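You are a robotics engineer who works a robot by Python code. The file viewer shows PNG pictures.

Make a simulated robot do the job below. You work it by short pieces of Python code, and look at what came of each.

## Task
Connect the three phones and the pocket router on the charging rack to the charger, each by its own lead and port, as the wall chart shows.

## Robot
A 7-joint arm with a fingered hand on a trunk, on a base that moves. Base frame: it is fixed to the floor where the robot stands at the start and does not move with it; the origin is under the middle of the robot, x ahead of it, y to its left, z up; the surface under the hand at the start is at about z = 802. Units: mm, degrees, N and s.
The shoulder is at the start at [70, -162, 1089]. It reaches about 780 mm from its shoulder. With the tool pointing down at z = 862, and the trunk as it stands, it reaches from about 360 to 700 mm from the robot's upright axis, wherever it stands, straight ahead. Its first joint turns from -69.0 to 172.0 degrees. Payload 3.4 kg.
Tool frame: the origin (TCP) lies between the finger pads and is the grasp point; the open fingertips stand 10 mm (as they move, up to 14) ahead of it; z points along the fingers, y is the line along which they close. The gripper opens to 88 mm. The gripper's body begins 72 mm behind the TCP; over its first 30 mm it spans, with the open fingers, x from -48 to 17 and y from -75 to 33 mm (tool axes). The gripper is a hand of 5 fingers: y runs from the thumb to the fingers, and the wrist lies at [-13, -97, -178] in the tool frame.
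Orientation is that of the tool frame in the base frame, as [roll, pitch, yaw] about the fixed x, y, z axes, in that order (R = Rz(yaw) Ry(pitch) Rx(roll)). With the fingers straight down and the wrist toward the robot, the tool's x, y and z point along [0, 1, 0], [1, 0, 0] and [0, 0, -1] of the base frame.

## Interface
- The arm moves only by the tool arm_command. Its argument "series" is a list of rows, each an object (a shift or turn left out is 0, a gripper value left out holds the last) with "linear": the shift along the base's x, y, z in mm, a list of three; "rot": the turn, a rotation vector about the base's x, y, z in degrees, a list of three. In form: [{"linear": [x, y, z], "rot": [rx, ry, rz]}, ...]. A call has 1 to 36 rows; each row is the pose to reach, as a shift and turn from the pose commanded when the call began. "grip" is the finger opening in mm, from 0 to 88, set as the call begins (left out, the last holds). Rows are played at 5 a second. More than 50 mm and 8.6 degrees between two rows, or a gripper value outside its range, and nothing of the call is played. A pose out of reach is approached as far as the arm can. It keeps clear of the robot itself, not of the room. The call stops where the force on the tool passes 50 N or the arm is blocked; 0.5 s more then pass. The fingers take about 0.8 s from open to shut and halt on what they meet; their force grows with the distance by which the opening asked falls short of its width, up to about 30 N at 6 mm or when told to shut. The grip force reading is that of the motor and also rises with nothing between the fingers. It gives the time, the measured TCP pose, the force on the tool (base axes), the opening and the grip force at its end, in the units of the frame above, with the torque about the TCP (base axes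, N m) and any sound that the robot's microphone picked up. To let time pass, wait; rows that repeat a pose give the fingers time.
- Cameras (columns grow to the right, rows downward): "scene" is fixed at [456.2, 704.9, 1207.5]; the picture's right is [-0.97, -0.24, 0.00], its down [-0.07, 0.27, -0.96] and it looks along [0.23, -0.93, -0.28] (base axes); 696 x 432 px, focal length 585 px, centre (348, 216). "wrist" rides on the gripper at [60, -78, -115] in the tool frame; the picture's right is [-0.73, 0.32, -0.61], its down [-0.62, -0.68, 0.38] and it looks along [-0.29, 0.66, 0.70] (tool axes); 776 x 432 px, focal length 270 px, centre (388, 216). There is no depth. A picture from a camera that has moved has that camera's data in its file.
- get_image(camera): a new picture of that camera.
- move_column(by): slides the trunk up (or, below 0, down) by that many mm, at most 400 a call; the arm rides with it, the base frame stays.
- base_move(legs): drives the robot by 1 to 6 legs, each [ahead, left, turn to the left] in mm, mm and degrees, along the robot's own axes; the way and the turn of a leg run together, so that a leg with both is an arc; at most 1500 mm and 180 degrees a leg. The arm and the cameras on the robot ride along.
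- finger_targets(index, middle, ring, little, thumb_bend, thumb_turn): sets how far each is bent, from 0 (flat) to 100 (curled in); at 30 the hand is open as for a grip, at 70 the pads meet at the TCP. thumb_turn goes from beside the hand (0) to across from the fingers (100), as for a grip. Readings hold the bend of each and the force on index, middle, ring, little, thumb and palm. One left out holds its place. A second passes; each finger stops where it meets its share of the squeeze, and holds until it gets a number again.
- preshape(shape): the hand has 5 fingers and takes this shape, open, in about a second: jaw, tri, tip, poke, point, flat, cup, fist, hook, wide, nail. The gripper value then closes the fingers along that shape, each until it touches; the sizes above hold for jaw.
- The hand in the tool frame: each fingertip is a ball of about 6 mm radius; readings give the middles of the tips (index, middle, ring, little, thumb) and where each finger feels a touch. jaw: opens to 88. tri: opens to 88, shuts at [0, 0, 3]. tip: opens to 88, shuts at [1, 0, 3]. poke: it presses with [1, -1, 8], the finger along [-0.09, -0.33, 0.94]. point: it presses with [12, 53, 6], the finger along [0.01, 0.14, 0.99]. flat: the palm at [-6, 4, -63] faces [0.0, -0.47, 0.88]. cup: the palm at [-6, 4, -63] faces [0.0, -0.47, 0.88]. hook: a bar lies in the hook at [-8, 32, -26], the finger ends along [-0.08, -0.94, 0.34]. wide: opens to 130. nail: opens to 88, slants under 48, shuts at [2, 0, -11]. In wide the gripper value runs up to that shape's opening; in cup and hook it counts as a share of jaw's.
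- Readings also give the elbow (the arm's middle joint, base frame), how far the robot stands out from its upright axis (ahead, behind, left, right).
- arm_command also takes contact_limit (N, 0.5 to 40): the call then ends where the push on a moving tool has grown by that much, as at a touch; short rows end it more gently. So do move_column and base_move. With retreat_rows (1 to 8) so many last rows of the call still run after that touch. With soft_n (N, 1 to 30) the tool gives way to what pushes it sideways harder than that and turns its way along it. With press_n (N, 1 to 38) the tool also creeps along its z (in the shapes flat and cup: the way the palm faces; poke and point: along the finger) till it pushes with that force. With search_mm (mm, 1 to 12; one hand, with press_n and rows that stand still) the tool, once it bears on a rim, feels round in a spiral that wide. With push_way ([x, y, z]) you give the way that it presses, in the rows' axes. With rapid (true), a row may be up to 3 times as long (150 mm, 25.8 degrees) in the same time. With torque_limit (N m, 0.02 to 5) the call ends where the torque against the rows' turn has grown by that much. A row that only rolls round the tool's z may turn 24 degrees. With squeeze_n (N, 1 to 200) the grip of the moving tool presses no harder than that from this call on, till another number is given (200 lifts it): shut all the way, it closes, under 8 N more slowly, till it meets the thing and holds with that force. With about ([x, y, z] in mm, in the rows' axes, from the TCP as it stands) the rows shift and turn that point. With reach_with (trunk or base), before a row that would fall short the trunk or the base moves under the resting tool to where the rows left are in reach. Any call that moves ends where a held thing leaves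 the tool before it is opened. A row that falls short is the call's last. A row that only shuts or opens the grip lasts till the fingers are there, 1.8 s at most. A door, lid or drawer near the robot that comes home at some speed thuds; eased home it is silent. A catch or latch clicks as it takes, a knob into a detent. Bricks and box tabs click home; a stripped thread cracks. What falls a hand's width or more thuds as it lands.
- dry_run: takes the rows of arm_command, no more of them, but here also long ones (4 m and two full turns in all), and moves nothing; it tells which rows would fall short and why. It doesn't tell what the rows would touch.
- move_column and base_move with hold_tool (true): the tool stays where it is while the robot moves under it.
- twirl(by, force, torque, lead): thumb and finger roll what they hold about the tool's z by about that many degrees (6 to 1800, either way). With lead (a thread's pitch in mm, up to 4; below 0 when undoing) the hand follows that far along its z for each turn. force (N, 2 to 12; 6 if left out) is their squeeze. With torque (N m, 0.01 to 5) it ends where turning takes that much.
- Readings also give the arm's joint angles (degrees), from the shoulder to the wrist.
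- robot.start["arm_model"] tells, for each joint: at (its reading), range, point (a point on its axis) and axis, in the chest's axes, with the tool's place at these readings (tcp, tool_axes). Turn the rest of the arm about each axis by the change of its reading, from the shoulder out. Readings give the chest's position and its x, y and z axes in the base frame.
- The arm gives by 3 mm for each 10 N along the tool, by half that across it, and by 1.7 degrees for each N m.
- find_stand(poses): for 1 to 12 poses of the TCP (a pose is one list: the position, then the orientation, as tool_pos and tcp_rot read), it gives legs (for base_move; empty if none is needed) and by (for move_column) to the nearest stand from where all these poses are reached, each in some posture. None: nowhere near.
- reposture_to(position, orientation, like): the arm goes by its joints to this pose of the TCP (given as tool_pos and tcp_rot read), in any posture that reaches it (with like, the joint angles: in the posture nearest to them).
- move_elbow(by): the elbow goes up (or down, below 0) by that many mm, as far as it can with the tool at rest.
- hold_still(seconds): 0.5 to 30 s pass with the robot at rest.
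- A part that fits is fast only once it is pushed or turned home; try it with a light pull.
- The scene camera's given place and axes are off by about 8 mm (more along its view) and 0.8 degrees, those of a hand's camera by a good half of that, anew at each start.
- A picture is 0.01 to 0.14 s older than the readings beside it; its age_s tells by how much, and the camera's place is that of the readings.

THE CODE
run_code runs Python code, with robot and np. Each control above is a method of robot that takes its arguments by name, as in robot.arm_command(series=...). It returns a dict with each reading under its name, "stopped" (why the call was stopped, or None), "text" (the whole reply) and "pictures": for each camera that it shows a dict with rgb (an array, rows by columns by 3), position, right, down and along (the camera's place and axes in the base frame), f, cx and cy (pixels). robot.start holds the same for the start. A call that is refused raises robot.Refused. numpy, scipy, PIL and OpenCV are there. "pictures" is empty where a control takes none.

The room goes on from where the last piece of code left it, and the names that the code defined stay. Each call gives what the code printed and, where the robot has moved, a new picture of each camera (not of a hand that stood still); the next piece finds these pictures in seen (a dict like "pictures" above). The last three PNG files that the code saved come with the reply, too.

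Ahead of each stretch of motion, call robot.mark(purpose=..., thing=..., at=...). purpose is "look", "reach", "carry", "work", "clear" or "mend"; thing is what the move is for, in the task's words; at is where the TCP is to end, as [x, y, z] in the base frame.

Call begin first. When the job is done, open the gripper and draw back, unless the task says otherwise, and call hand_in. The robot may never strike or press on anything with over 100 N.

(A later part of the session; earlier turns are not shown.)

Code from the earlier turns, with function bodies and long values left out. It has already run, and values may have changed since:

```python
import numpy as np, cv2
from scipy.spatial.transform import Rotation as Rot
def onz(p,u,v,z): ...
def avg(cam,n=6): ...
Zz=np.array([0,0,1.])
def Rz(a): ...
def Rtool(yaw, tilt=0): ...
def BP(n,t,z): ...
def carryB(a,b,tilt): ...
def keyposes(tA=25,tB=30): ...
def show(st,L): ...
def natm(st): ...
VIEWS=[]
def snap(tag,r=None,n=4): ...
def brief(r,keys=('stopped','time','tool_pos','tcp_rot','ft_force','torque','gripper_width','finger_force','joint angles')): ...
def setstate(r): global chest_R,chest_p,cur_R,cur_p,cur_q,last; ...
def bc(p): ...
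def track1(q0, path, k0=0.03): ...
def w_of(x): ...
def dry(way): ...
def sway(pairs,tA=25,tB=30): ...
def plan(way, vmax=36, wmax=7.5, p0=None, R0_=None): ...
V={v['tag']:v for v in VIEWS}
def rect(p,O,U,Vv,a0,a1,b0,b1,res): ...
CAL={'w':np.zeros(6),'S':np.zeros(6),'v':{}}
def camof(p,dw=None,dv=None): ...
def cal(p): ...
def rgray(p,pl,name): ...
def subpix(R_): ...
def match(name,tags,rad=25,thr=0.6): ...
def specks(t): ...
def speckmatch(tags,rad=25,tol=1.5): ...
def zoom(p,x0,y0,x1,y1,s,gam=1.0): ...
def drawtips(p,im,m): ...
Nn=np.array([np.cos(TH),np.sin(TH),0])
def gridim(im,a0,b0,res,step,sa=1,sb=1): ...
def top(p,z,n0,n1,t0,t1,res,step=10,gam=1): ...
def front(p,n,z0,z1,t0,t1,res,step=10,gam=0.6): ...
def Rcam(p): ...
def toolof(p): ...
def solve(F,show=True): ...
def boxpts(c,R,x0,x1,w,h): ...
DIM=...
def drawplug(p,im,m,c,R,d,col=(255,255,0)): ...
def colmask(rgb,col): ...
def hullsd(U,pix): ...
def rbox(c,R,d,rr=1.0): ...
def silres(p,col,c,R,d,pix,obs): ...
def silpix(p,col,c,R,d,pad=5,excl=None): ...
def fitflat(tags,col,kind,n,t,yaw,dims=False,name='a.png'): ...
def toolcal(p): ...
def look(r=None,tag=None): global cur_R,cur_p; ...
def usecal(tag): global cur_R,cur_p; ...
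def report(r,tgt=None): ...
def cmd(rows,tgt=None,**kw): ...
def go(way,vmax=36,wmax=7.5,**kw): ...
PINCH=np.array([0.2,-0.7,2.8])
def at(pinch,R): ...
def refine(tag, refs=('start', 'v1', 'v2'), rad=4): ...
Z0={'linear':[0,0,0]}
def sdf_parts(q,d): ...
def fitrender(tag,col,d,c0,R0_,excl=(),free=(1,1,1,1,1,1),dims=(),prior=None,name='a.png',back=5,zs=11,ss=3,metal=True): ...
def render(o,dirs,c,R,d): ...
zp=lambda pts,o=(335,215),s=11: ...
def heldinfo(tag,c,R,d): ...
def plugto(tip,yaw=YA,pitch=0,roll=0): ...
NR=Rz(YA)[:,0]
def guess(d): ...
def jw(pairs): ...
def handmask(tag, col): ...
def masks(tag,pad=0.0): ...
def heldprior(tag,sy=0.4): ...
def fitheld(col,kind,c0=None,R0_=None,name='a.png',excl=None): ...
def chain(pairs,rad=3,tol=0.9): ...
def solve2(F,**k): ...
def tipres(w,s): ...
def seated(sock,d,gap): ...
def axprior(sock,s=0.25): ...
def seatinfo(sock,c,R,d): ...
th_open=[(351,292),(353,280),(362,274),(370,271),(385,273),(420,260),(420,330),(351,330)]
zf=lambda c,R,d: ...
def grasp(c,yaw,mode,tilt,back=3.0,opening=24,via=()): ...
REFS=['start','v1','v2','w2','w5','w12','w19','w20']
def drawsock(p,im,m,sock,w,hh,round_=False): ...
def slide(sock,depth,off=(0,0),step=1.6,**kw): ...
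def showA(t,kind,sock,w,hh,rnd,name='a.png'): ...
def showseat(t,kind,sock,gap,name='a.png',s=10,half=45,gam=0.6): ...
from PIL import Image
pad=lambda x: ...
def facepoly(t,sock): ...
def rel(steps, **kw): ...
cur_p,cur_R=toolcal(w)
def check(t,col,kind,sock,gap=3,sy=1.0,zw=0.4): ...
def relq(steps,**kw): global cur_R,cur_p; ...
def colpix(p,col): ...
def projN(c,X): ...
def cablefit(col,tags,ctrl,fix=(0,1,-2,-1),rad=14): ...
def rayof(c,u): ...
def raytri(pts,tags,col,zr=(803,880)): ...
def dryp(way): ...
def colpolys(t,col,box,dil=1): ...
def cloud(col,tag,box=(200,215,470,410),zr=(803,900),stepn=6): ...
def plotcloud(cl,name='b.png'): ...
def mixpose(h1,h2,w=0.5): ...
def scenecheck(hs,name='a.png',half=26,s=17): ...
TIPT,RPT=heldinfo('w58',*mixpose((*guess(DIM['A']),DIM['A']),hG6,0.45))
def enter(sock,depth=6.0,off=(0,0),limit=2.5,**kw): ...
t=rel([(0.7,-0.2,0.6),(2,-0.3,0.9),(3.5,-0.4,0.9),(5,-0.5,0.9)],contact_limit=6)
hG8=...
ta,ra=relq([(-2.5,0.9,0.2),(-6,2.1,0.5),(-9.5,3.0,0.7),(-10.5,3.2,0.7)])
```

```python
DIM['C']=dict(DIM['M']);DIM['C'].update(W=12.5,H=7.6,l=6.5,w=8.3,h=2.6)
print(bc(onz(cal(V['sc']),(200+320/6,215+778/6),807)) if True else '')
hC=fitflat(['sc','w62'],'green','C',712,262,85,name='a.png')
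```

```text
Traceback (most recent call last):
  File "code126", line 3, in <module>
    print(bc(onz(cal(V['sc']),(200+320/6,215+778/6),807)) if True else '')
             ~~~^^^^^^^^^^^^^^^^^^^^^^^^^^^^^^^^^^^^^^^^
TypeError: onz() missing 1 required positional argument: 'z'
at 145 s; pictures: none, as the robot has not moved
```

```python
def hit(p,u,z):
    c=cal(p);d=rayof(c,u);return bc(c['position']+d*(z-c['position'][2])/d[2])
print(hit(V['sc'],(200+320/6,215+778/6),807),hit(V['w62'],(322,53),807))
x=hit(V['w62'],(322,53),807)
hC=fitflat(['sc','w62'],'green','C',x[0],x[1],85,name='a.png')
```

```text
[722.82 260.3  807.  ] [720.94 261.48 807.  ]
green C [721.69 261.3   81.87]
at 145 s; pictures: a.png
```

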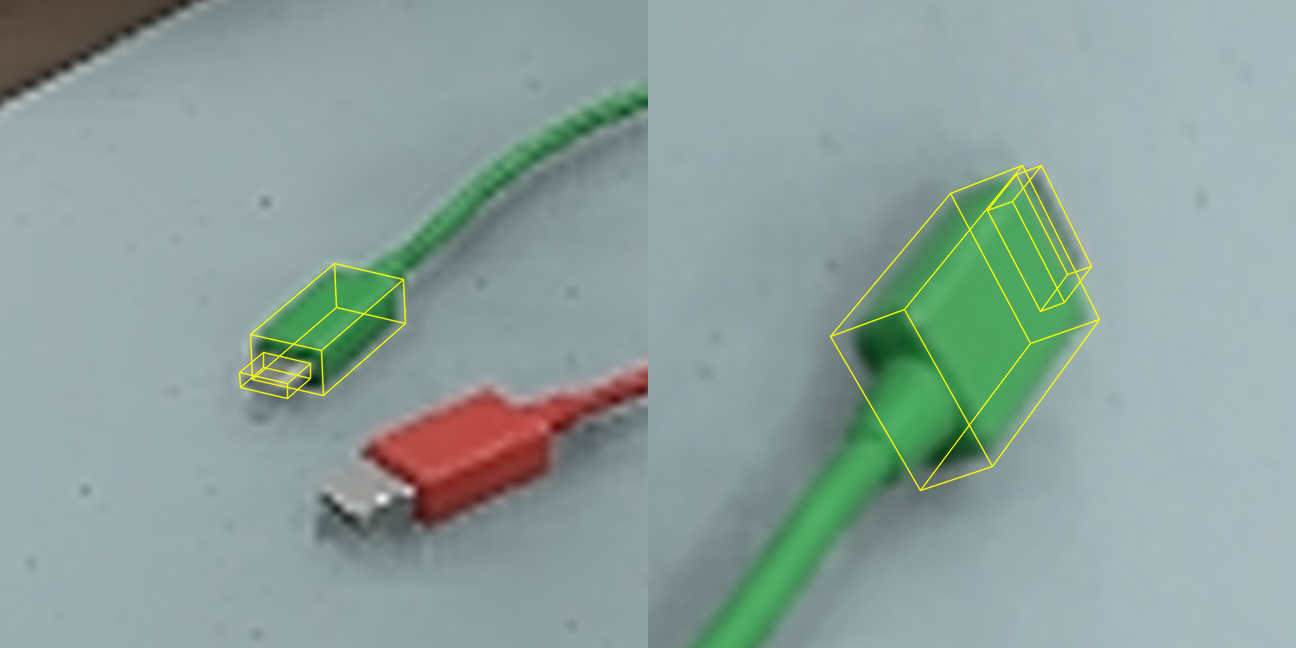

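```python
def release(thing,opening=26,dz=20,dn=-6):
    pin=cur_p+cur_R@PINCH;up=at(pin+dz*Zz+dn*NR,cur_R)
    robot.mark(purpose='clear',thing=thing,at=[float(x) for x in up[0]])
    r=cmd([Z0]+plan([up],vmax=12),up,grip=opening);t=VIEWS[-1]['tag'];refine(t,tuple(REFS));usecal(t);return t
t1=release('green lead, USB-A plug')
showseat(t1,'A','p1',0.0,name='b.png')
c,Rp,_=hC;yaw=81.9;ax=Rp[:,0];Rg=Rtool(yaw,28)
g=np.r_[c[:2],CAL['mat'][0]+7.6]-6.0*ax
robot.mark(purpose='reach',thing='green lead, USB-C plug',at=[float(x) for x in at(g,Rg)[0]])
way=[at(BP(775,185,900),Rtool(135,-4)),at(BP(730,245,878),Rtool(95,21)),at(g+24*Zz-1*ax,Rg),at(g+9*Zz,Rg)]
rows=plan(way,vmax=30,wmax=7.5);d=robot.dry_run(series=rows)['text'];print(len(rows),d[:200])
if d.startswith('every'):
    r=cmd(rows,way[-1],grip=23);t=VIEWS[-1]['tag'];refine(t,tuple(REFS));usecal(t);print(bc(cur_p+cur_R@PINCH),bc(g))
    hC2=fitrender(t,'green',DIM['C'],c,Rp,excl=[th_open],free=(1,1,1,0,0,1),dims=('L','W','H'),prior=zf,name='f.png',zs=7);print(bc(hC2[0]),hC2[2]);_=heldinfo(t,*hC2)
```

```text
w63 err [ 0.9  1.  -0.6] [-0. -0. -0.] bench [808.7 150.8 882.8] F [-0.3 -0.1 -0.7] T [ 0.01 -0.02 -0.02] w 26.1 ff 0.1 [0.0, 0.1, 0.1, 0.1, 0.1, 0.0] stop None t 147.3 q [-32  71 -18  81  23  13  -2]
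    fingertips: [[-0.3, 19.3, 3.7], [-6.7, -3.1, -40.0], [-20.8, -5.6, -47.2], [-30.6, -6.7, -52.4], [0.6, -19.5, 2.6]]
    joints allow a turn about the tool's z of: [100.0, -210.0]
w63 259 specks [-1.44 -0.98  0.56] [-0.06  0.03  0.09]
16 every row is in reach
fingertips at the last pose, as now bent (base frame): [[784.0, 19.0, 818.0], [759.0, -4.0, 854.0], [753.0, -19.0, 853.0], [751.0, -30.0, 853.0], [745.0, 24.0, 820.0]]
w64 err [-0.3 -1.1  0.6] [0.1 0.1 0.1] bench [723.3 252.9 822.3] F [-0.5  1.2  0.3] T [ 0.01 -0.01 -0.02] w 22.2 ff 0.1 [0.0, 0.1, 0.0, 0.1, 0.0, 0.0] stop None t 150.9 q [-28  37  -1  86  34 -14  46]
    fingertips: [[-0.4, 17.1, 3.0], [-6.7, -3.1, -40.0], [-20.7, -5.7, -45.6], [-30.6, -6.8, -52.6], [0.1, -17.8, 3.0]]
    joints allow a turn about the tool's z of: [70.0, -90.0]
w64 118 specks [-0.21  1.64 -0.19] [-0.06  0.09  0.09]
[722.01 255.82 819.63] [722.69 255.38 810.34]
w64 fit [ 0.64 -0.06  0.15  0.92 23.66 11.86  7.86] sd [0.06 0.08 0.1  0.22 0.1  0.08 0.12] cost 1210 1430
[721.64 261.94 806.69] {'L': np.float64(23.66235968194256), 'W': np.float64(11.863790510292535), 'H': np.float64(7.863116132051029), 'l': 6.5, 'w': 8.3, 'h': 2.6, 'rr': 1.8, 'r0': 3.2, 'r1': 2.0, 'sl': 10.0, 'rc': 1.75}
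finger balls in plug axes [ -6.7 -17.   12.4] [-5.9 17.9 12.8]
roll,pitch(+nose down),yaw vs rack [  0.    0.  100.8] tip [718.3 280.  806.7]
at 151 s; pictures: scene, wrist, b.png, f.png
```

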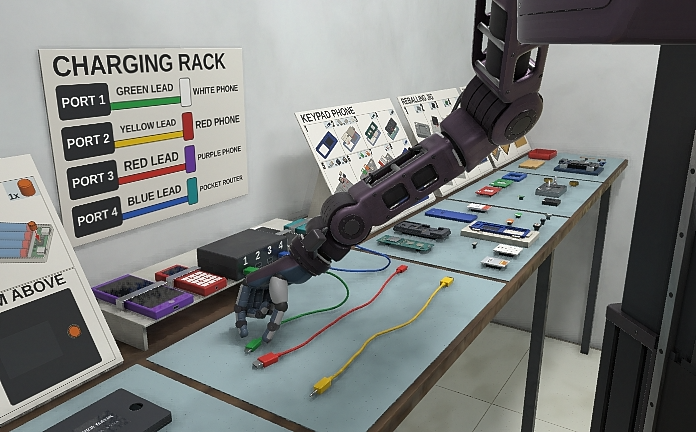

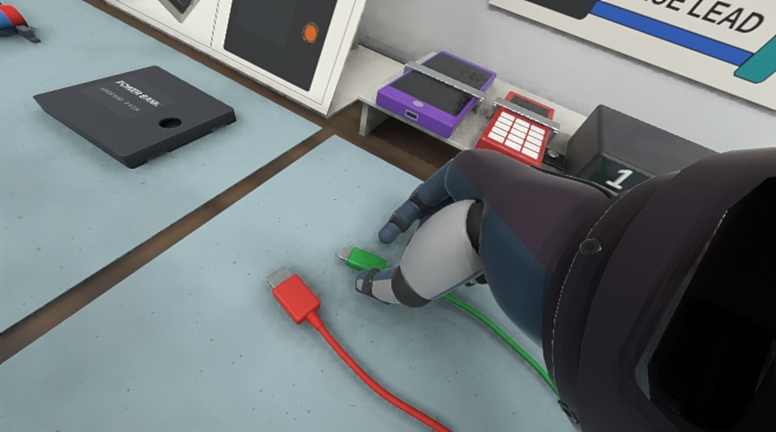

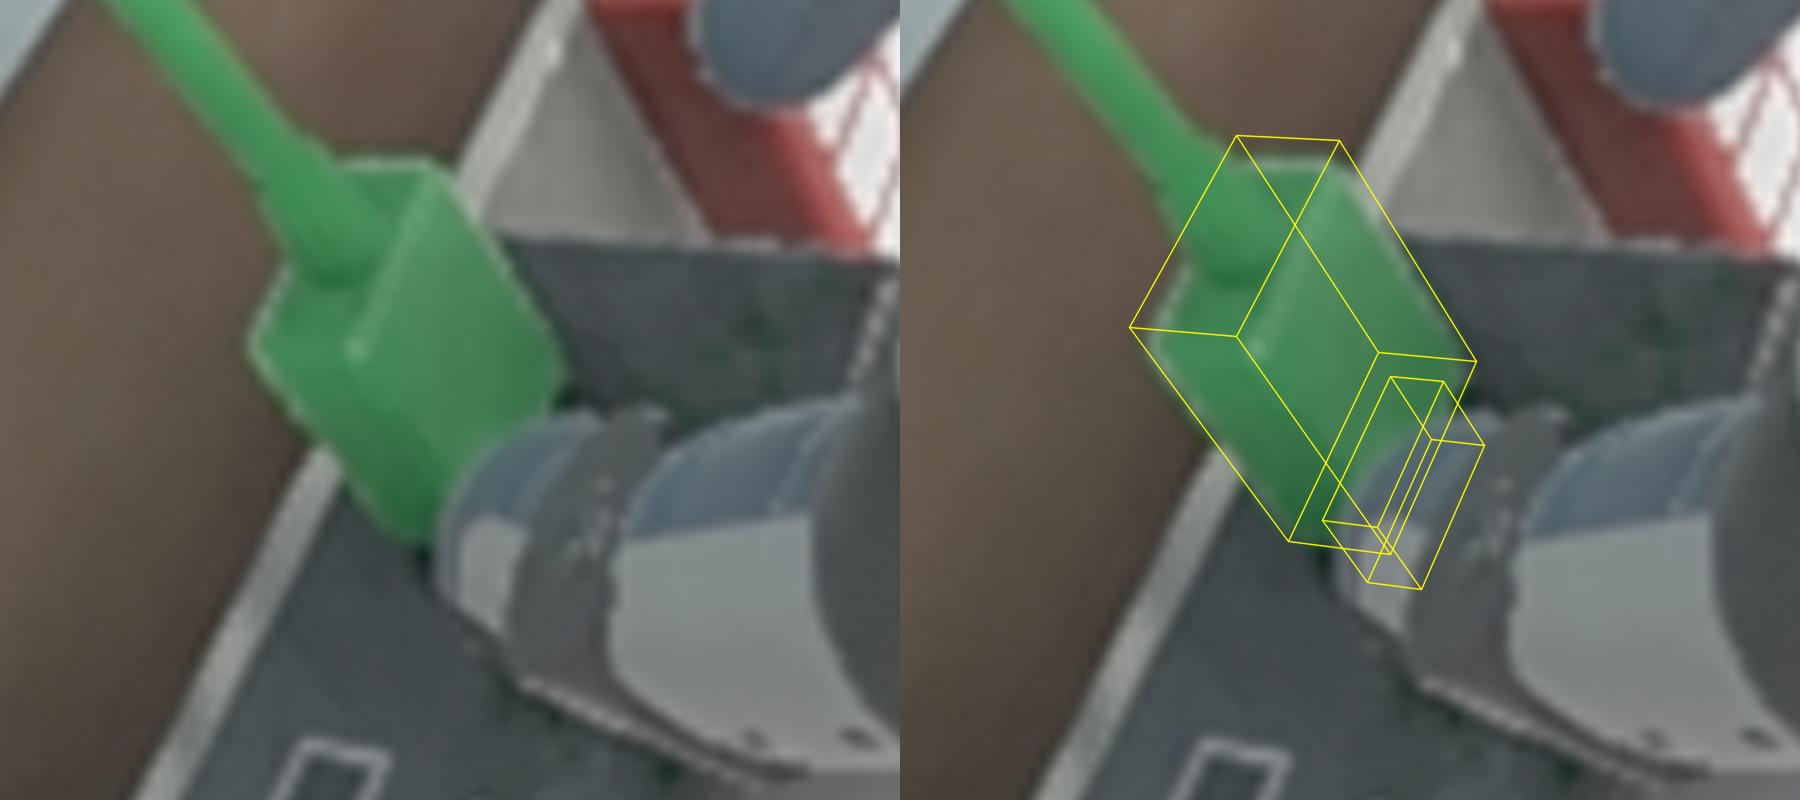

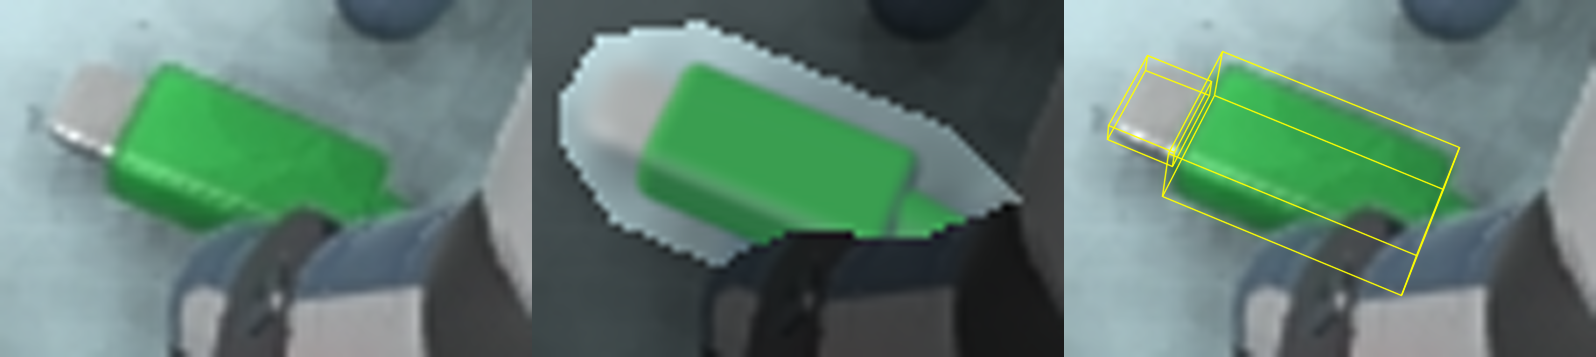

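```python
DIM['C'].update(L=23.8,W=12.0,H=7.9)
def pick(h,kind,col,Rg,back=6.0,sq=11):
    global TIPT,RPT
    c,Rp,_=h;ax=Rp[:,0];g=np.r_[c[:2],CAL['mat'][0]+7.6]-back*ax
    r=go([at(g-1.5*Zz,Rg)],vmax=4,contact_limit=1.6)
    t=VIEWS[-1]['tag'];refine(t,tuple(REFS));usecal(t);pin=cur_p+cur_R@PINCH;print('pinch',bc(pin),'want',bc(g))
    Fz=last['ft_force'][2];e=(g-pin)*[1,1,0];e=np.clip(e,-1.5,1.5)*0.7+Zz*(0.35+0.2*max(0,Fz))
    r=cmd([{'linear':[float(x) for x in e]}]*3,None,grip=0,squeeze_n=sq)
    t=VIEWS[-1]['tag'];refine(t,tuple(REFS));usecal(t);print('pinch',bc(cur_p+cur_R@PINCH))
    h2=fitrender(t,col,DIM[kind],c,Rp,excl=masks(t),free=(1,1,1,0,0,1),prior=zf,name='f.png',zs=7)
    print(bc(h2[0]));TIPT,RPT=heldinfo(t,*h2);return h2
hC3=pick(hC2,'C','green',Rtool(82.8,28))
```

```text
w65 err [ 1.4 -2.6  1.3] [ 0.1  0.2 -0.2] bench [725.1 252.1 812.5] F [-0.5 -0.5  1.3] T [-0.03  0.04 -0.01] w 22.8 ff 0.1 [0.0, 0.0, 0.0, 0.0, 0.9, 0.0] stop stopped in row 5: the force on the tool changed by as much as was asked; the commanded pose now lies on the row's line, as far along as the tool got t 152.5 q [-26  38  -4  84  35 -11  46]
    fingertips: [[-0.4, 17.1, 3.0], [-6.7, -3.1, -40.0], [-20.7, -5.7, -45.6], [-30.6, -6.8, -52.6], [0.1, -17.8, 3.0]]
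    touch: [-, -, -, -, [-4.2, -20.8, 9.6]]
    joints allow a turn about the tool's z of: [80.0, -90.0]
    stopped in row 5: the force on the tool changed by as much as was asked; the commanded pose now lies on the row's line, as far along as the tool got
w65 114 specks [-0.98  0.88  0.68] [-0.04  0.05  0.07]
pinch [723.07 254.33 810.77] want [722.73 256.04 810.34]
w66 bench [724.8 253.9 814. ] F [-0.3  0.1  1. ] T [0.02 0.03 0.01] w 10.5 ff 9.3 [7.6, 0.0, 0.0, 0.0, 8.0, 0.0] stop None t 153.7 q [-26  38  -4  84  35 -12  46]
    mean force: [-0.36, -0.2, 0.41]
    fingertips: [[0.3, 9.7, 3.1], [-7.6, -2.5, -42.2], [-22.0, -5.8, -48.2], [-30.4, -6.3, -52.8], [0.4, -8.3, 2.0]]
    touch: [[0.6, 6.6, 4.4], -, -, -, [-0.4, -4.8, 3.3]]
    joints allow a turn about the tool's z of: [70.0, -90.0]
w66 119 specks [-1.23 -0.11  0.39] [-0.02  0.07  0.01]
pinch [722.46 255.09 811.89]
w66 fit [ 0.49 -1.26 -0.04 -2.05] sd [0.04 0.07 0.08 0.31] cost 821 1040
[722.79 262.66 806.65]
finger balls in plug axes [-6.9 -8.9  5. ] [-7.9  9.   6.1]
roll,pitch(+nose down),yaw vs rack [ 0.   0.  98.7] tip [720.1 280.9 806.6]
at 154 s; pictures: scene, wrist, f.png
```

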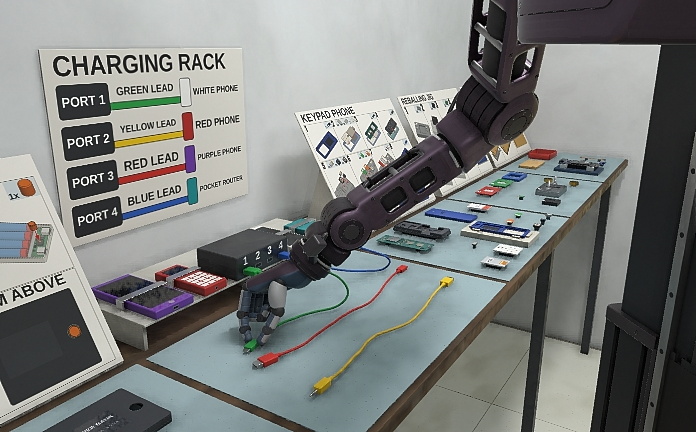

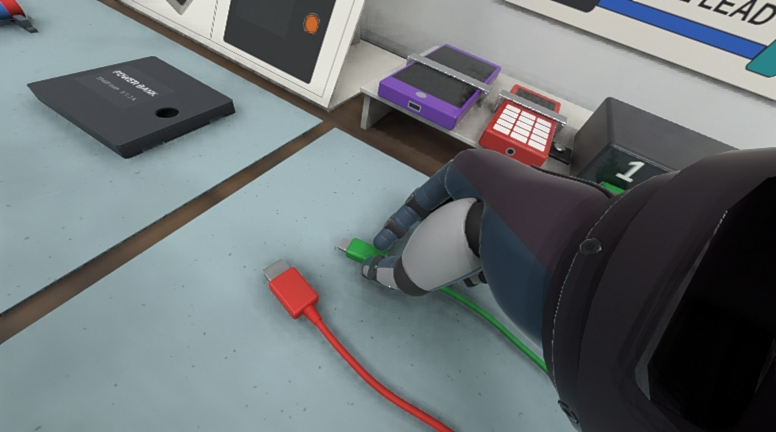

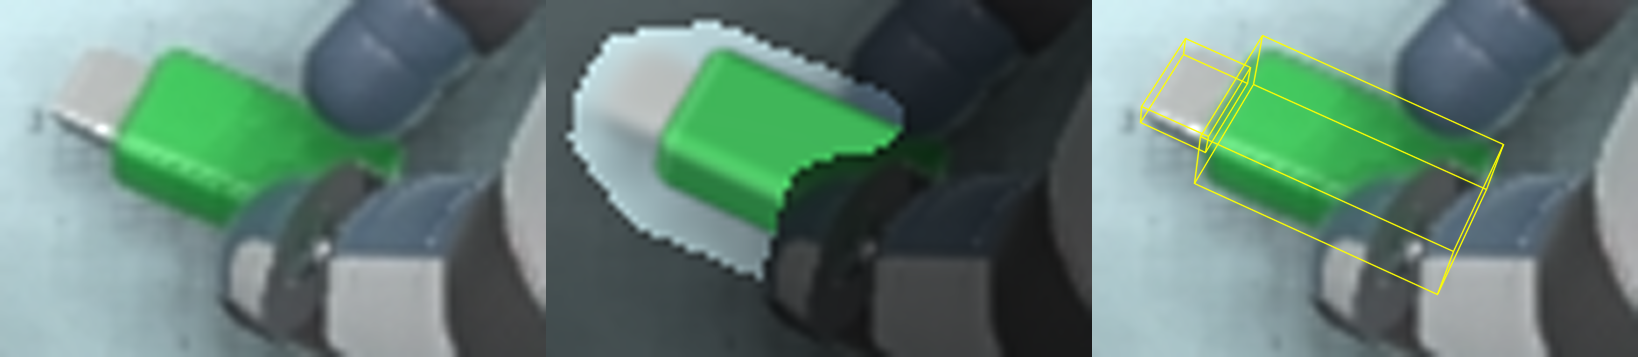

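```python
robot.mark(purpose='mend',thing='green lead, USB-C plug',at=[float(x) for x in cur_p-2*Zz])
ax=hC3[1][:,0]
e=0.8*ax
r=cmd([Z0,{'linear':[float(x) for x in e*0.5-1.5*Zz]},{'linear':[float(x) for x in e-2.6*Zz]}],None,grip=17)
r=cmd([Z0]*3,None,grip=0,squeeze_n=13)
t=VIEWS[-1]['tag'];refine(t,tuple(REFS));usecal(t);print('pinch',bc(cur_p+cur_R@PINCH))
hC3=fitrender(t,'green',DIM['C'],*hC3[:2],excl=masks(t),free=(1,1,1,0,0,1),prior=zf,name='f.png',zs=7)
print(bc(hC3[0]));TIPT,RPT=heldinfo(t,*hC3)
```

```text
w67 bench [723.2 254.5 812.7] F [ 0.  -0.4  3.7] T [-0.03  0.07 -0.01] w 15.1 ff 0.1 [0.2, 0.1, 0.1, 0.0, 4.5, 0.1] stop None t 155.1 q [-26  38  -4  84  35 -11  46]
    fingertips: [[1.9, 12.2, 2.8], [-7.5, -3.1, -42.3], [-20.7, -7.1, -48.9], [-30.8, -6.7, -54.6], [0.4, -14.1, 3.0]]
    touch: [-, -, -, -, [-4.0, -16.0, 9.5]]
    joints allow a turn about the tool's z of: [170.0, -90.0]
w68 bench [722.5 254.8 812.1] F [-1.3  0.8  4.1] T [ 0.03  0.04 -0.03] w 5.8 ff 13.0 [10.6, 0.1, 0.1, 0.0, 14.5, 0.0] stop None t 156.3 q [-26  38  -4  84  35 -11  46]
    mean force: [-1.55, -0.44, 4.71]
    fingertips: [[4.1, 5.4, 2.8], [-7.5, -3.3, -44.2], [-21.8, -5.9, -50.2], [-30.1, -6.6, -54.9], [1.2, -8.8, 1.9]]
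    touch: [[4.0, 3.1, 1.7], -, -, -, [-0.1, -5.8, 3.2]]
    joints allow a turn about the tool's z of: [170.0, -90.0]
w68 113 specks [0.06 0.26 0.46] [0.06 0.05 0.13]
pinch [721.38 256.65 810.16]
w68 fit [ 2.1   0.13 -0.28 11.17] sd [0.04 0.08 0.09 0.42] cost 1011 902
[722.35 264.72 806.37]
finger balls in plug axes [-4.9 -3.   5.6] [-5.5 11.5  5.1]
roll,pitch(+nose down),yaw vs rack [  0.    0.  109.9] tip [716.2 282.  806.4]
at 156 s; pictures: scene, wrist, f.png
```

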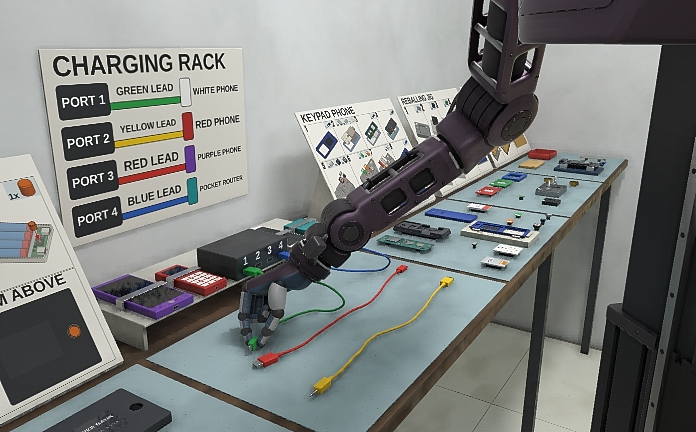

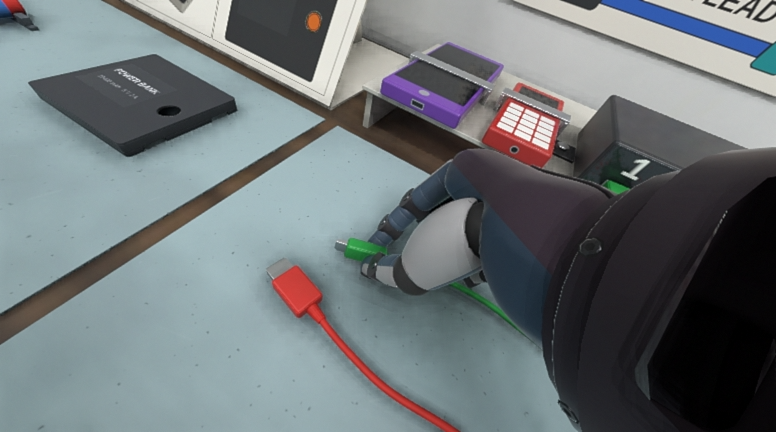

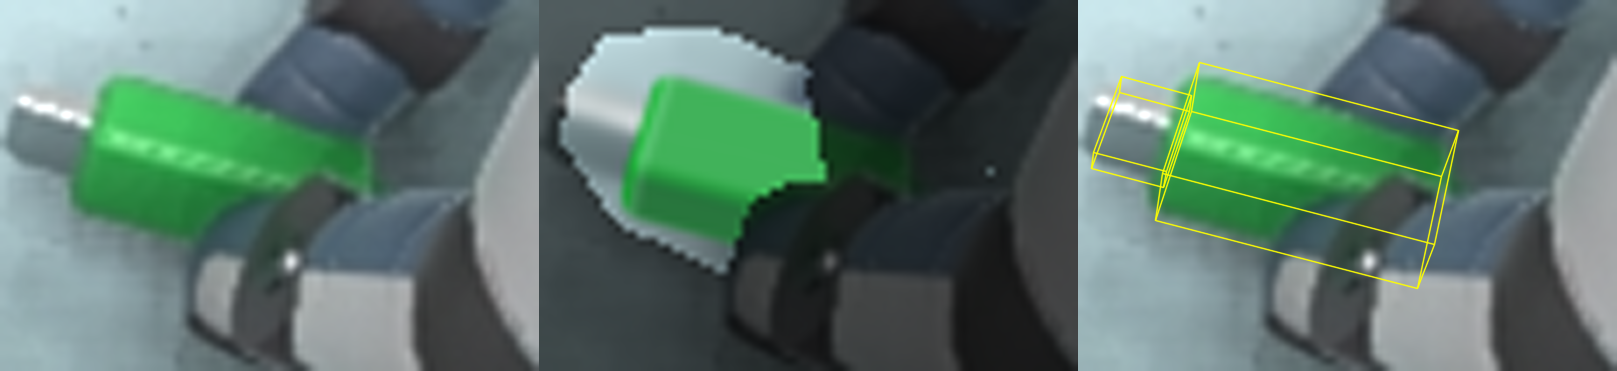

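```python
r=cmd([{'linear':[0,0,1.0]},{'linear':[0,0,3.0]},{'linear':[0,0,4.5]}],None,grip=24)
t=VIEWS[-1]['tag'];refine(t,tuple(REFS));usecal(t);print('pinch',bc(cur_p+cur_R@PINCH))
Image.fromarray(np.hstack([zoom(V[k],320,215,420,310,9,0.7)[0] for k in('w68',t)]).astype(np.uint8)).save('a.png')
V['sc']=avg('scene',8);V['sc']['tag']='sc'
Image.fromarray(zoom(V['sc'],215,250,385,380,9,0.8)[0].astype(np.uint8)).save('b.png')
```

```text
w69 bench [723.6 255.6 814.8] F [-0.4  0.2 -0.3] T [-0.02  0.02  0.05] w 24.8 ff 0.1 [0.0, 0.0, 0.1, 0.0, 0.0, 0.0] stop None t 157.4 q [-27  38  -3  84  34 -12  46]
    fingertips: [[0.8, 18.1, 3.3], [-8.1, -3.0, -38.8], [-20.4, -6.1, -47.6], [-30.5, -7.4, -52.5], [-0.2, -18.8, 1.7]]
    joints allow a turn about the tool's z of: [70.0, -90.0]
w69 123 specks [ 0.   -0.06  1.15] [-0.04  0.02  0.05]
pinch [722.55 256.87 813.53]
at 157 s; pictures: scene, wrist, a.png, b.png
```

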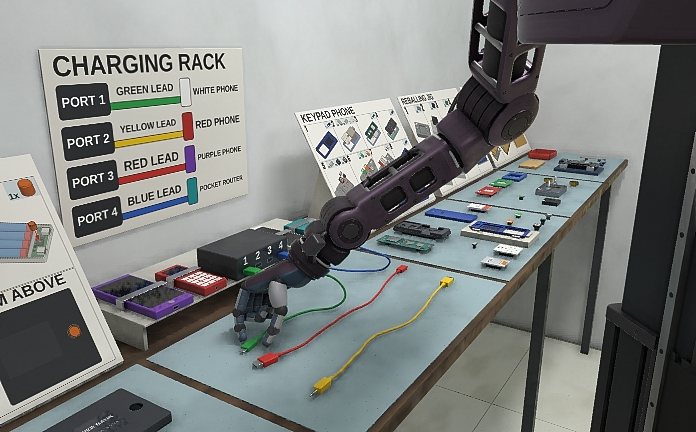

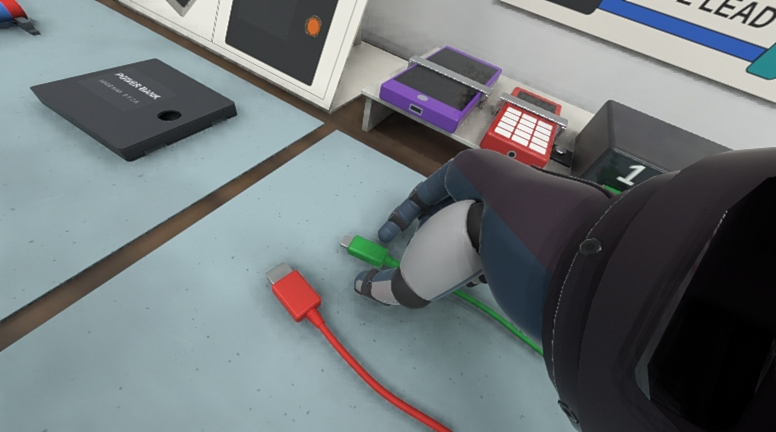

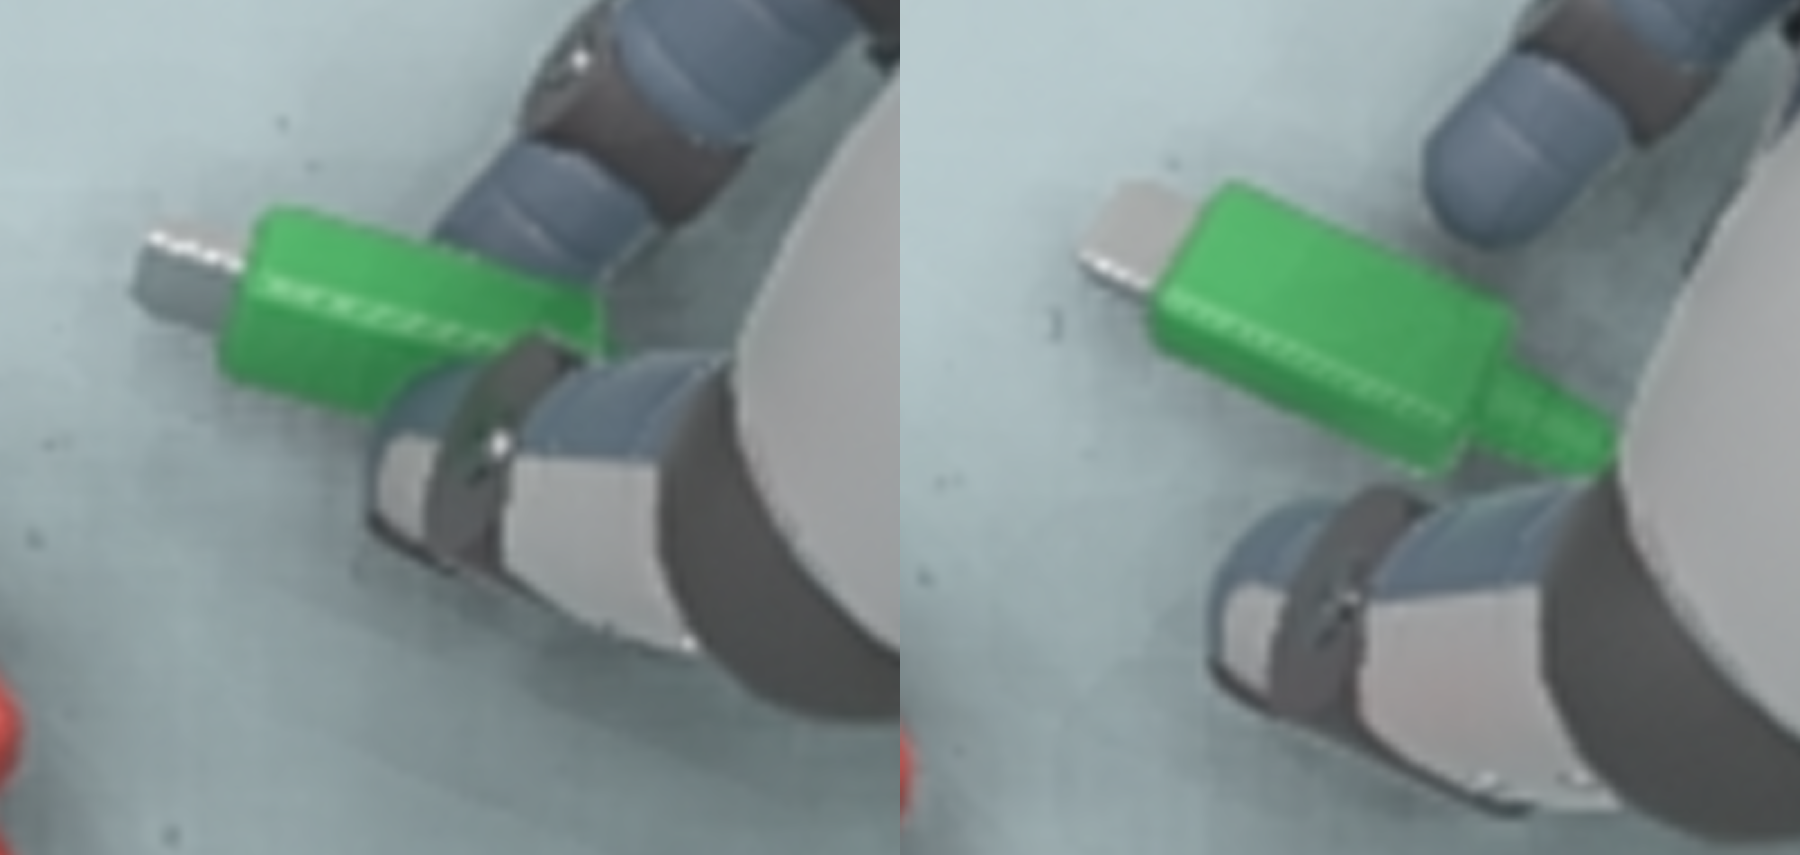

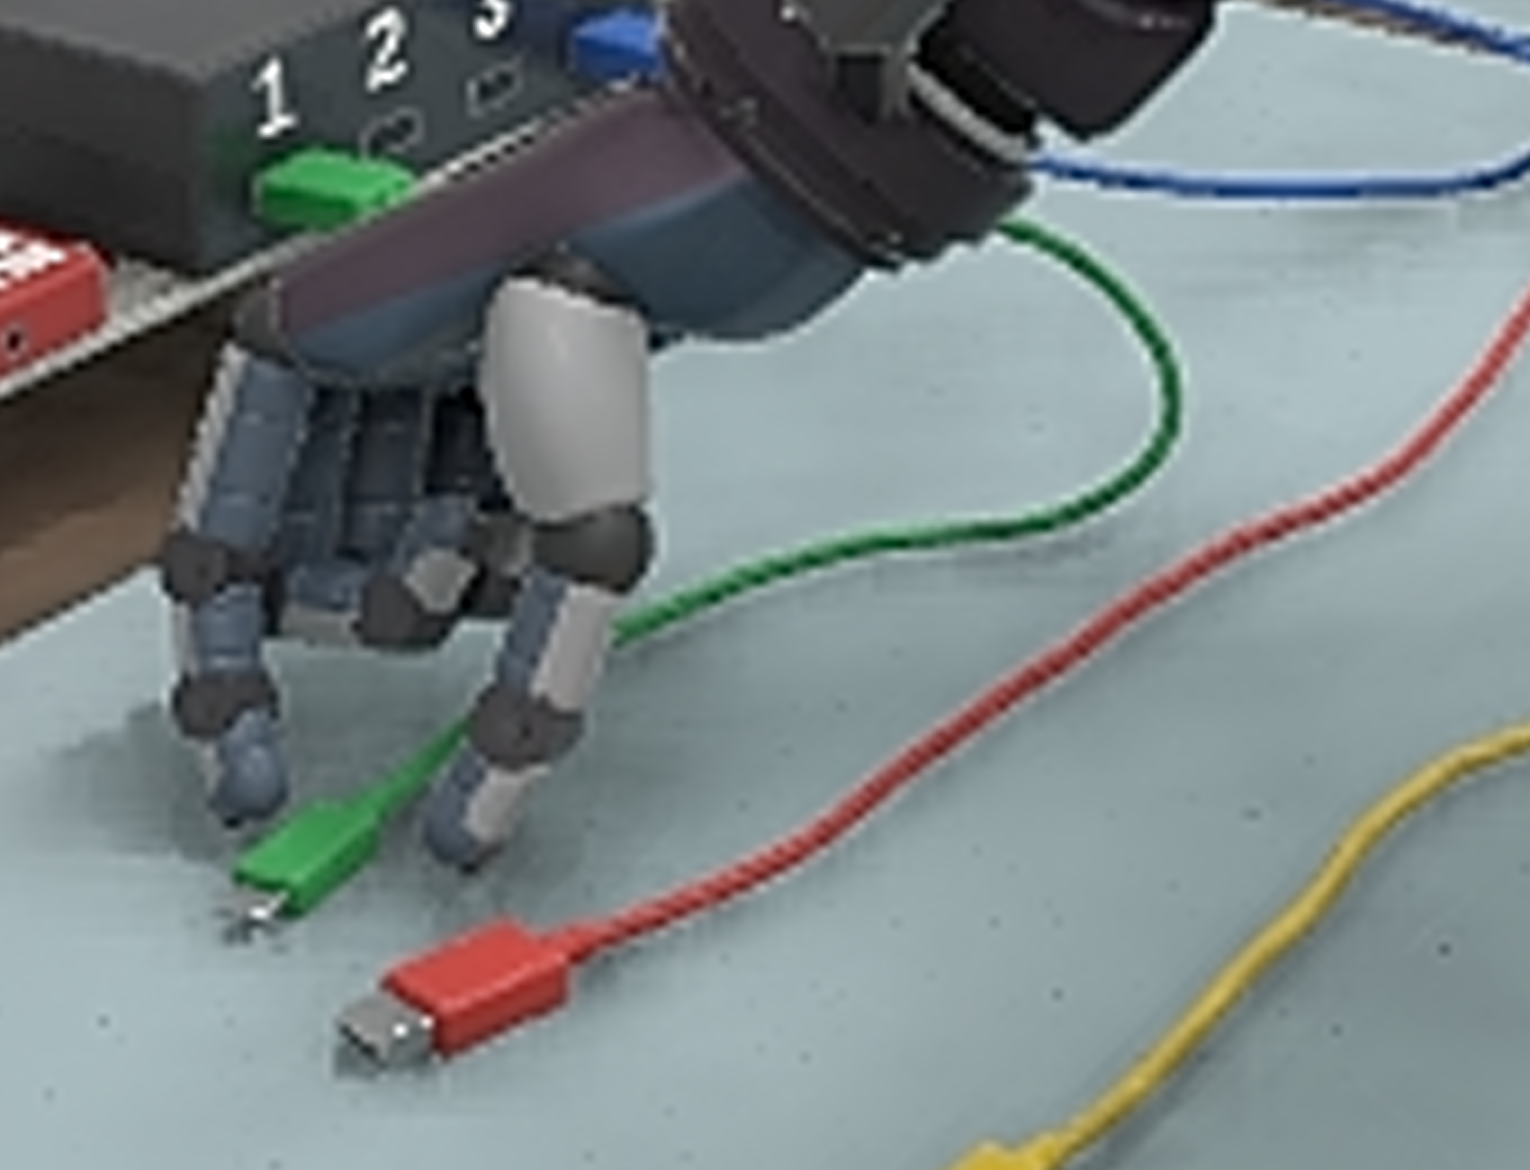

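```python
t='w69'
hC4=fitrender(t,'green',DIM['C'],hC2[0]+3*Nn,hC2[1],excl=[th_open],free=(1,1,1,0,0,1),prior=zf,name='f.png',zs=7);print(bc(hC4[0]));_=heldinfo(t,*hC4)
c,Rp,_=hC4;ax=Rp[:,0];yaw=np.degrees(np.arctan2(ax[1],ax[0]));print(yaw)
def Rgrip(yaw,tilt,roll):
    return Rot.from_rotvec(np.radians(roll)*Rz(yaw)[:,0]).as_matrix()@Rtool(yaw,tilt)
Rg=Rgrip(yaw,7,-1.5)
g=np.r_[c[:2],CAL['mat'][0]+7.0]-5.5*ax
r=go([at(g+4.5*Zz,Rg)],vmax=10,wmax=7,grip=21)
t=VIEWS[-1]['tag'];refine(t,tuple(REFS));usecal(t);print('pinch',bc(cur_p+cur_R@PINCH),bc(g))
r=go([at(g-1.5*Zz,Rg)],vmax=3,contact_limit=1.8)
t=VIEWS[-1]['tag'];refine(t,tuple(REFS));usecal(t);print('pinch',bc(cur_p+cur_R@PINCH),bc(g))
hC4=fitrender(t,'green',DIM['C'],c,Rp,excl=[th_open],free=(1,1,1,0,0,1),prior=zf,name='f.png',zs=7);print(bc(hC4[0]));_=heldinfo(t,*hC4)
V['sc']=avg('scene',8);V['sc']['tag']='sc'
Image.fromarray(zoom(V['sc'],222,295,312,370,14,0.8)[0].astype(np.uint8)).save('b.png')
```

```text
w69 fit [ 2.81 -2.38 -0.52 -2.66] sd [0.04 0.06 0.09 0.13] cost 1580 1720
[726.46 265.14 806.18]
finger balls in plug axes [ -6.1 -13.7   7.1] [-9.3 23.   8.2]
roll,pitch(+nose down),yaw vs rack [ 0.   0.  98.1] tip [723.9 283.4 806.2]
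80.1359174614317
w70 err [ 0.2 -0.3 -0.8] [-0.1 -0.  -0.1] bench [728.1 258.9 816.2] F [-0.6 -0.2 -0.2] T [ 0.01 -0.03 -0.01] w 19.9 ff 0.1 [0.0, 0.0, 0.1, 0.0, 0.0, 0.1] stop None t 158.8 q [-22  20   9  94   2 -40  44]
    fingertips: [[1.3, 15.9, 3.2], [-8.1, -3.0, -38.8], [-20.9, -5.1, -47.6], [-31.1, -7.6, -51.6], [0.7, -17.0, 3.2]]
    joints allow a turn about the tool's z of: [90.0, -320.0]
w70 159 specks [-0.41  0.19  1.1 ] [ 0.08 -0.03  0.08]
pinch [727.02 259.85 814.48] [727.21 259.69 809.74]
w71 err [0.4 0.3 2.1] [ 0.1  0.  -0. ] bench [728.3 259.6 813.2] F [-0.1  1.   0.8] T [-0.02  0.    0.  ] w 19.7 ff 0.2 [0.0, 0.0, 0.0, 0.1, 0.6, 0.0] stop stopped in row 4: the force on the tool changed by as much as was asked; the commanded pose now lies on the row's line, as far along as the tool got t 160.2 q [-22  20   8  93   2 -39  44]
    fingertips: [[1.3, 15.9, 3.2], [-8.1, -3.0, -38.8], [-20.9, -5.1, -47.6], [-31.1, -7.6, -51.6], [0.7, -17.0, 3.2]]
    touch: [-, -, -, -, [-5.5, -18.9, 10.1]]
    joints allow a turn about the tool's z of: [220.0, -320.0]
    stopped in row 4: the force on the tool changed by as much as was asked; the commanded pose now lies on the row's line, as far along as the tool got
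w71 163 specks [-0.92 -0.04  0.22] [-0.07 -0.02  0.1 ]
pinch [726.79 259.98 810.7 ] [727.21 259.69 809.74]
w71 fit [ 0.42  1.    0.53 -1.13] sd [0.04 0.07 0.09 0.22] cost 1296 1746
[725.41 265.42 806.71]
finger balls in plug axes [ -4.1 -17.3   4.2] [-5.4 15.6  3.2]
roll,pitch(+nose down),yaw vs rack [ 0.  0. 97.] tip [723.2 283.7 806.7]
at 160 s; pictures: scene, wrist, f.png, b.png
```

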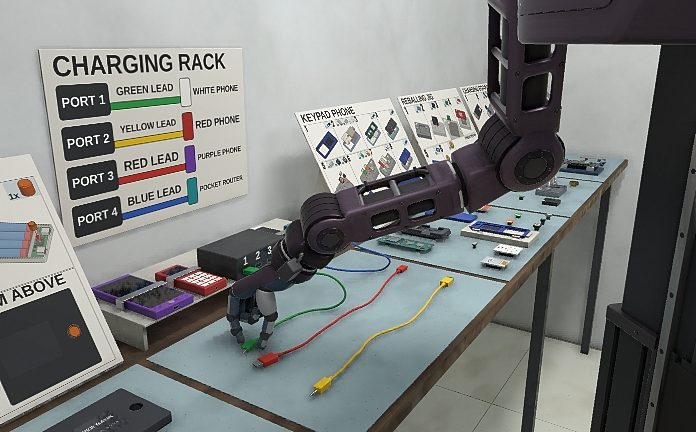

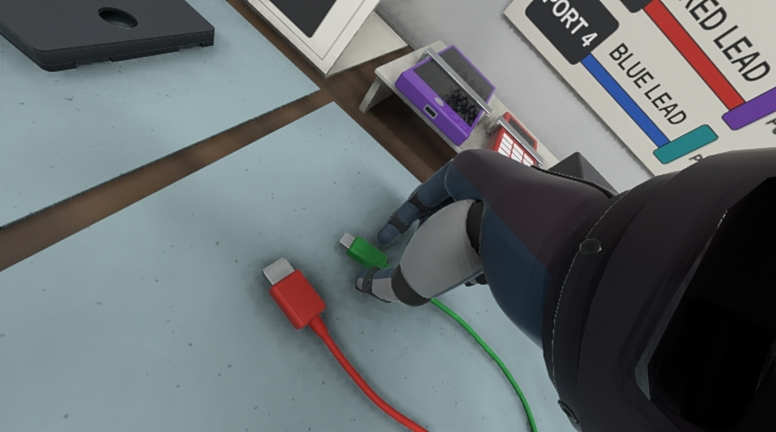

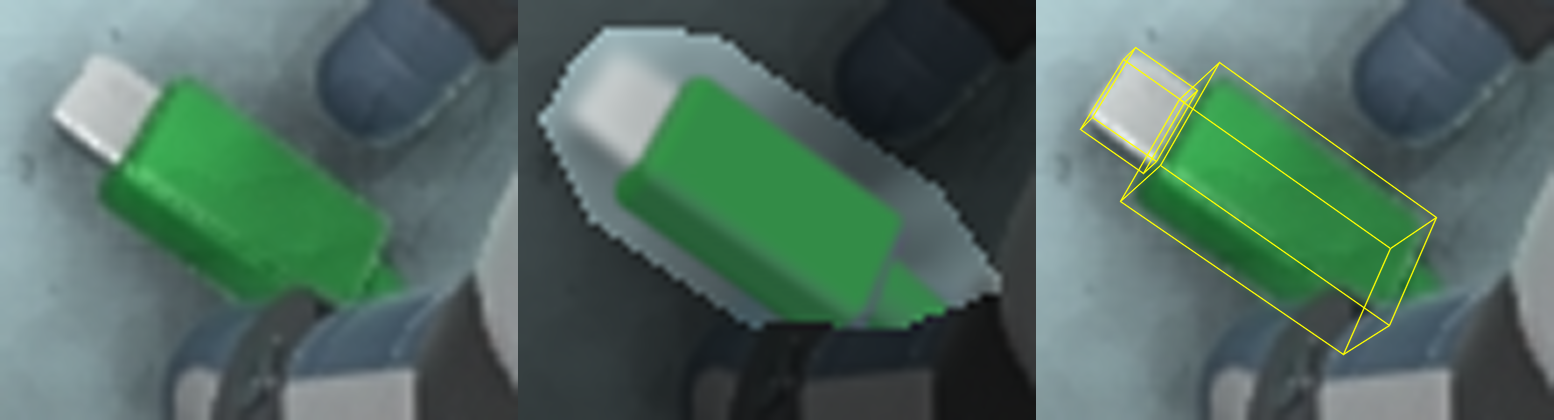

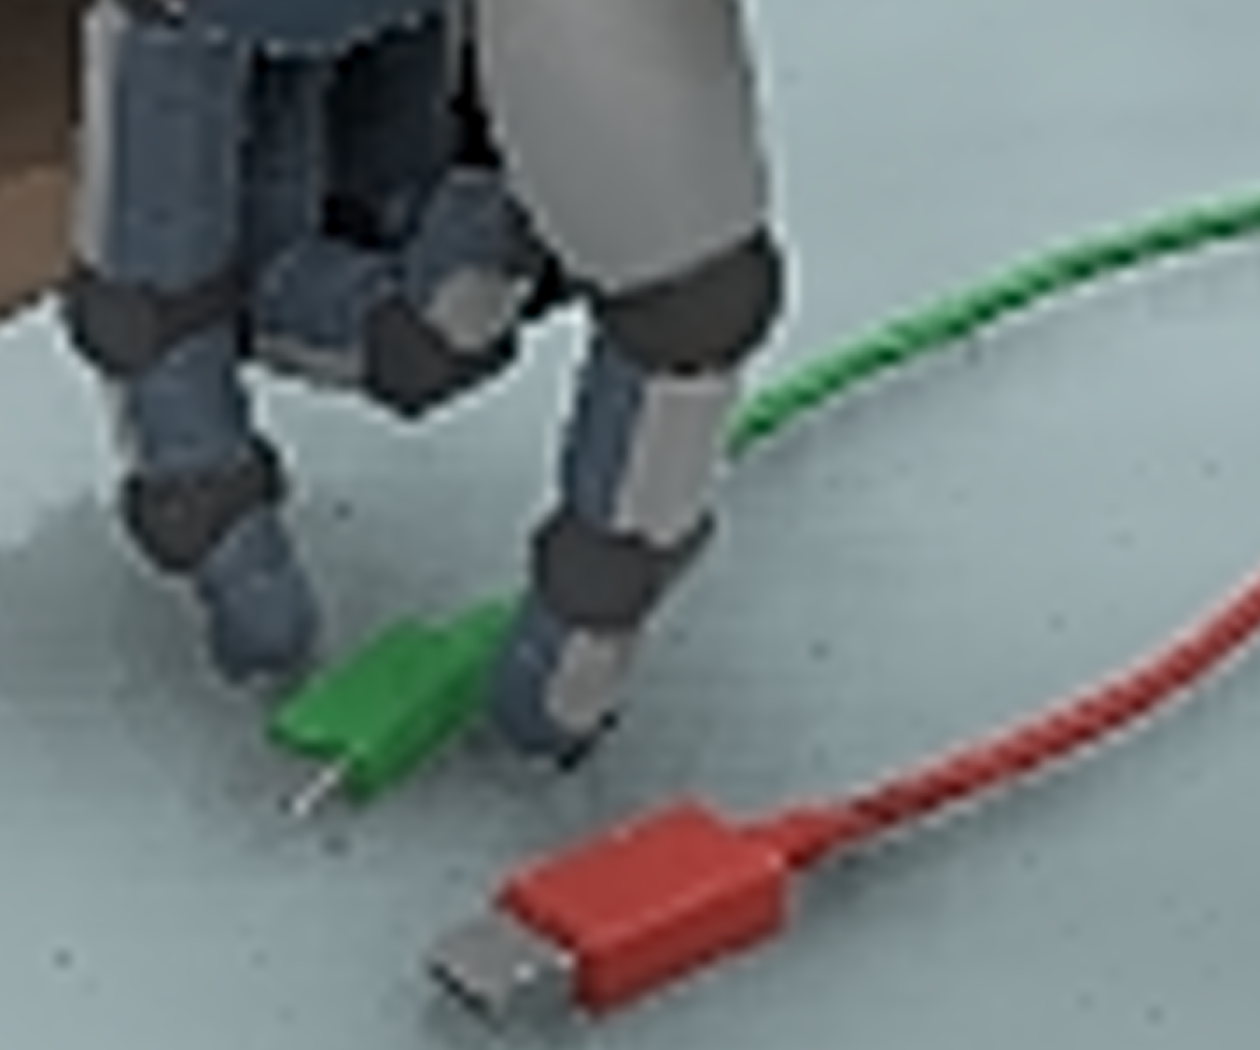

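```python
c,Rp,_=hC4;e=-0.8*Rp[:,0]+0.6*Rp[:,1]-0.4*Zz
r=cmd([{'linear':[float(x) for x in e]}]*2,None,grip=0,squeeze_n=8)
t=VIEWS[-1]['tag'];refine(t,tuple(REFS));usecal(t);print('pinch',bc(cur_p+cur_R@PINCH))
hC5=fitrender(t,'green',DIM['C'],c,Rp,excl=masks(t),free=(1,1,1,1,0,1),prior=zf,name='f.png',zs=7)
print(bc(hC5[0]));TIPT,RPT=heldinfo(t,*hC5)
V['sc']=avg('scene',8);V['sc']['tag']='sc'
Image.fromarray(zoom(V['sc'],222,295,312,370,14,0.8)[0].astype(np.uint8)).save('b.png')
```

```text
w72 bench [728.4 256.9 813.6] F [-0.1  0.1  0.9] T [-0.01 -0.   -0.02] w 6.6 ff 8.5 [3.0, 0.0, 0.0, 0.1, 3.5, 0.0] stop None t 161.0 q [-22  20   9  93   2 -39  44]
    fingertips: [[1.3, 10.8, 3.7], [-8.1, -3.0, -38.8], [-20.9, -5.1, -47.6], [-31.1, -7.6, -51.6], [-0.3, -11.6, 2.9]]
    touch: [[0.9, 6.2, 3.4], -, -, -, [-1.0, -7.7, 3.9]]
    joints allow a turn about the tool's z of: [220.0, -320.0]
w72 154 specks [-1.43  0.78 -0.17] [0.03 0.05 0.08]
pinch [726.19 258.28 810.53]
w72 fit [-0.32 -0.25 -0.04  1.14 -0.34] sd [0.04 0.08 0.09 0.67 0.3 ] cost 1056 1313
[725.69 265.13 806.67]
finger balls in plug axes [ -5.4 -11.1   3.6] [-7.6 11.2  3.2]
roll,pitch(+nose down),yaw vs rack [ 1.1  0.  96.7] tip [723.6 283.4 806.7]
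at 161 s; pictures: scene, wrist, f.png, b.png
```

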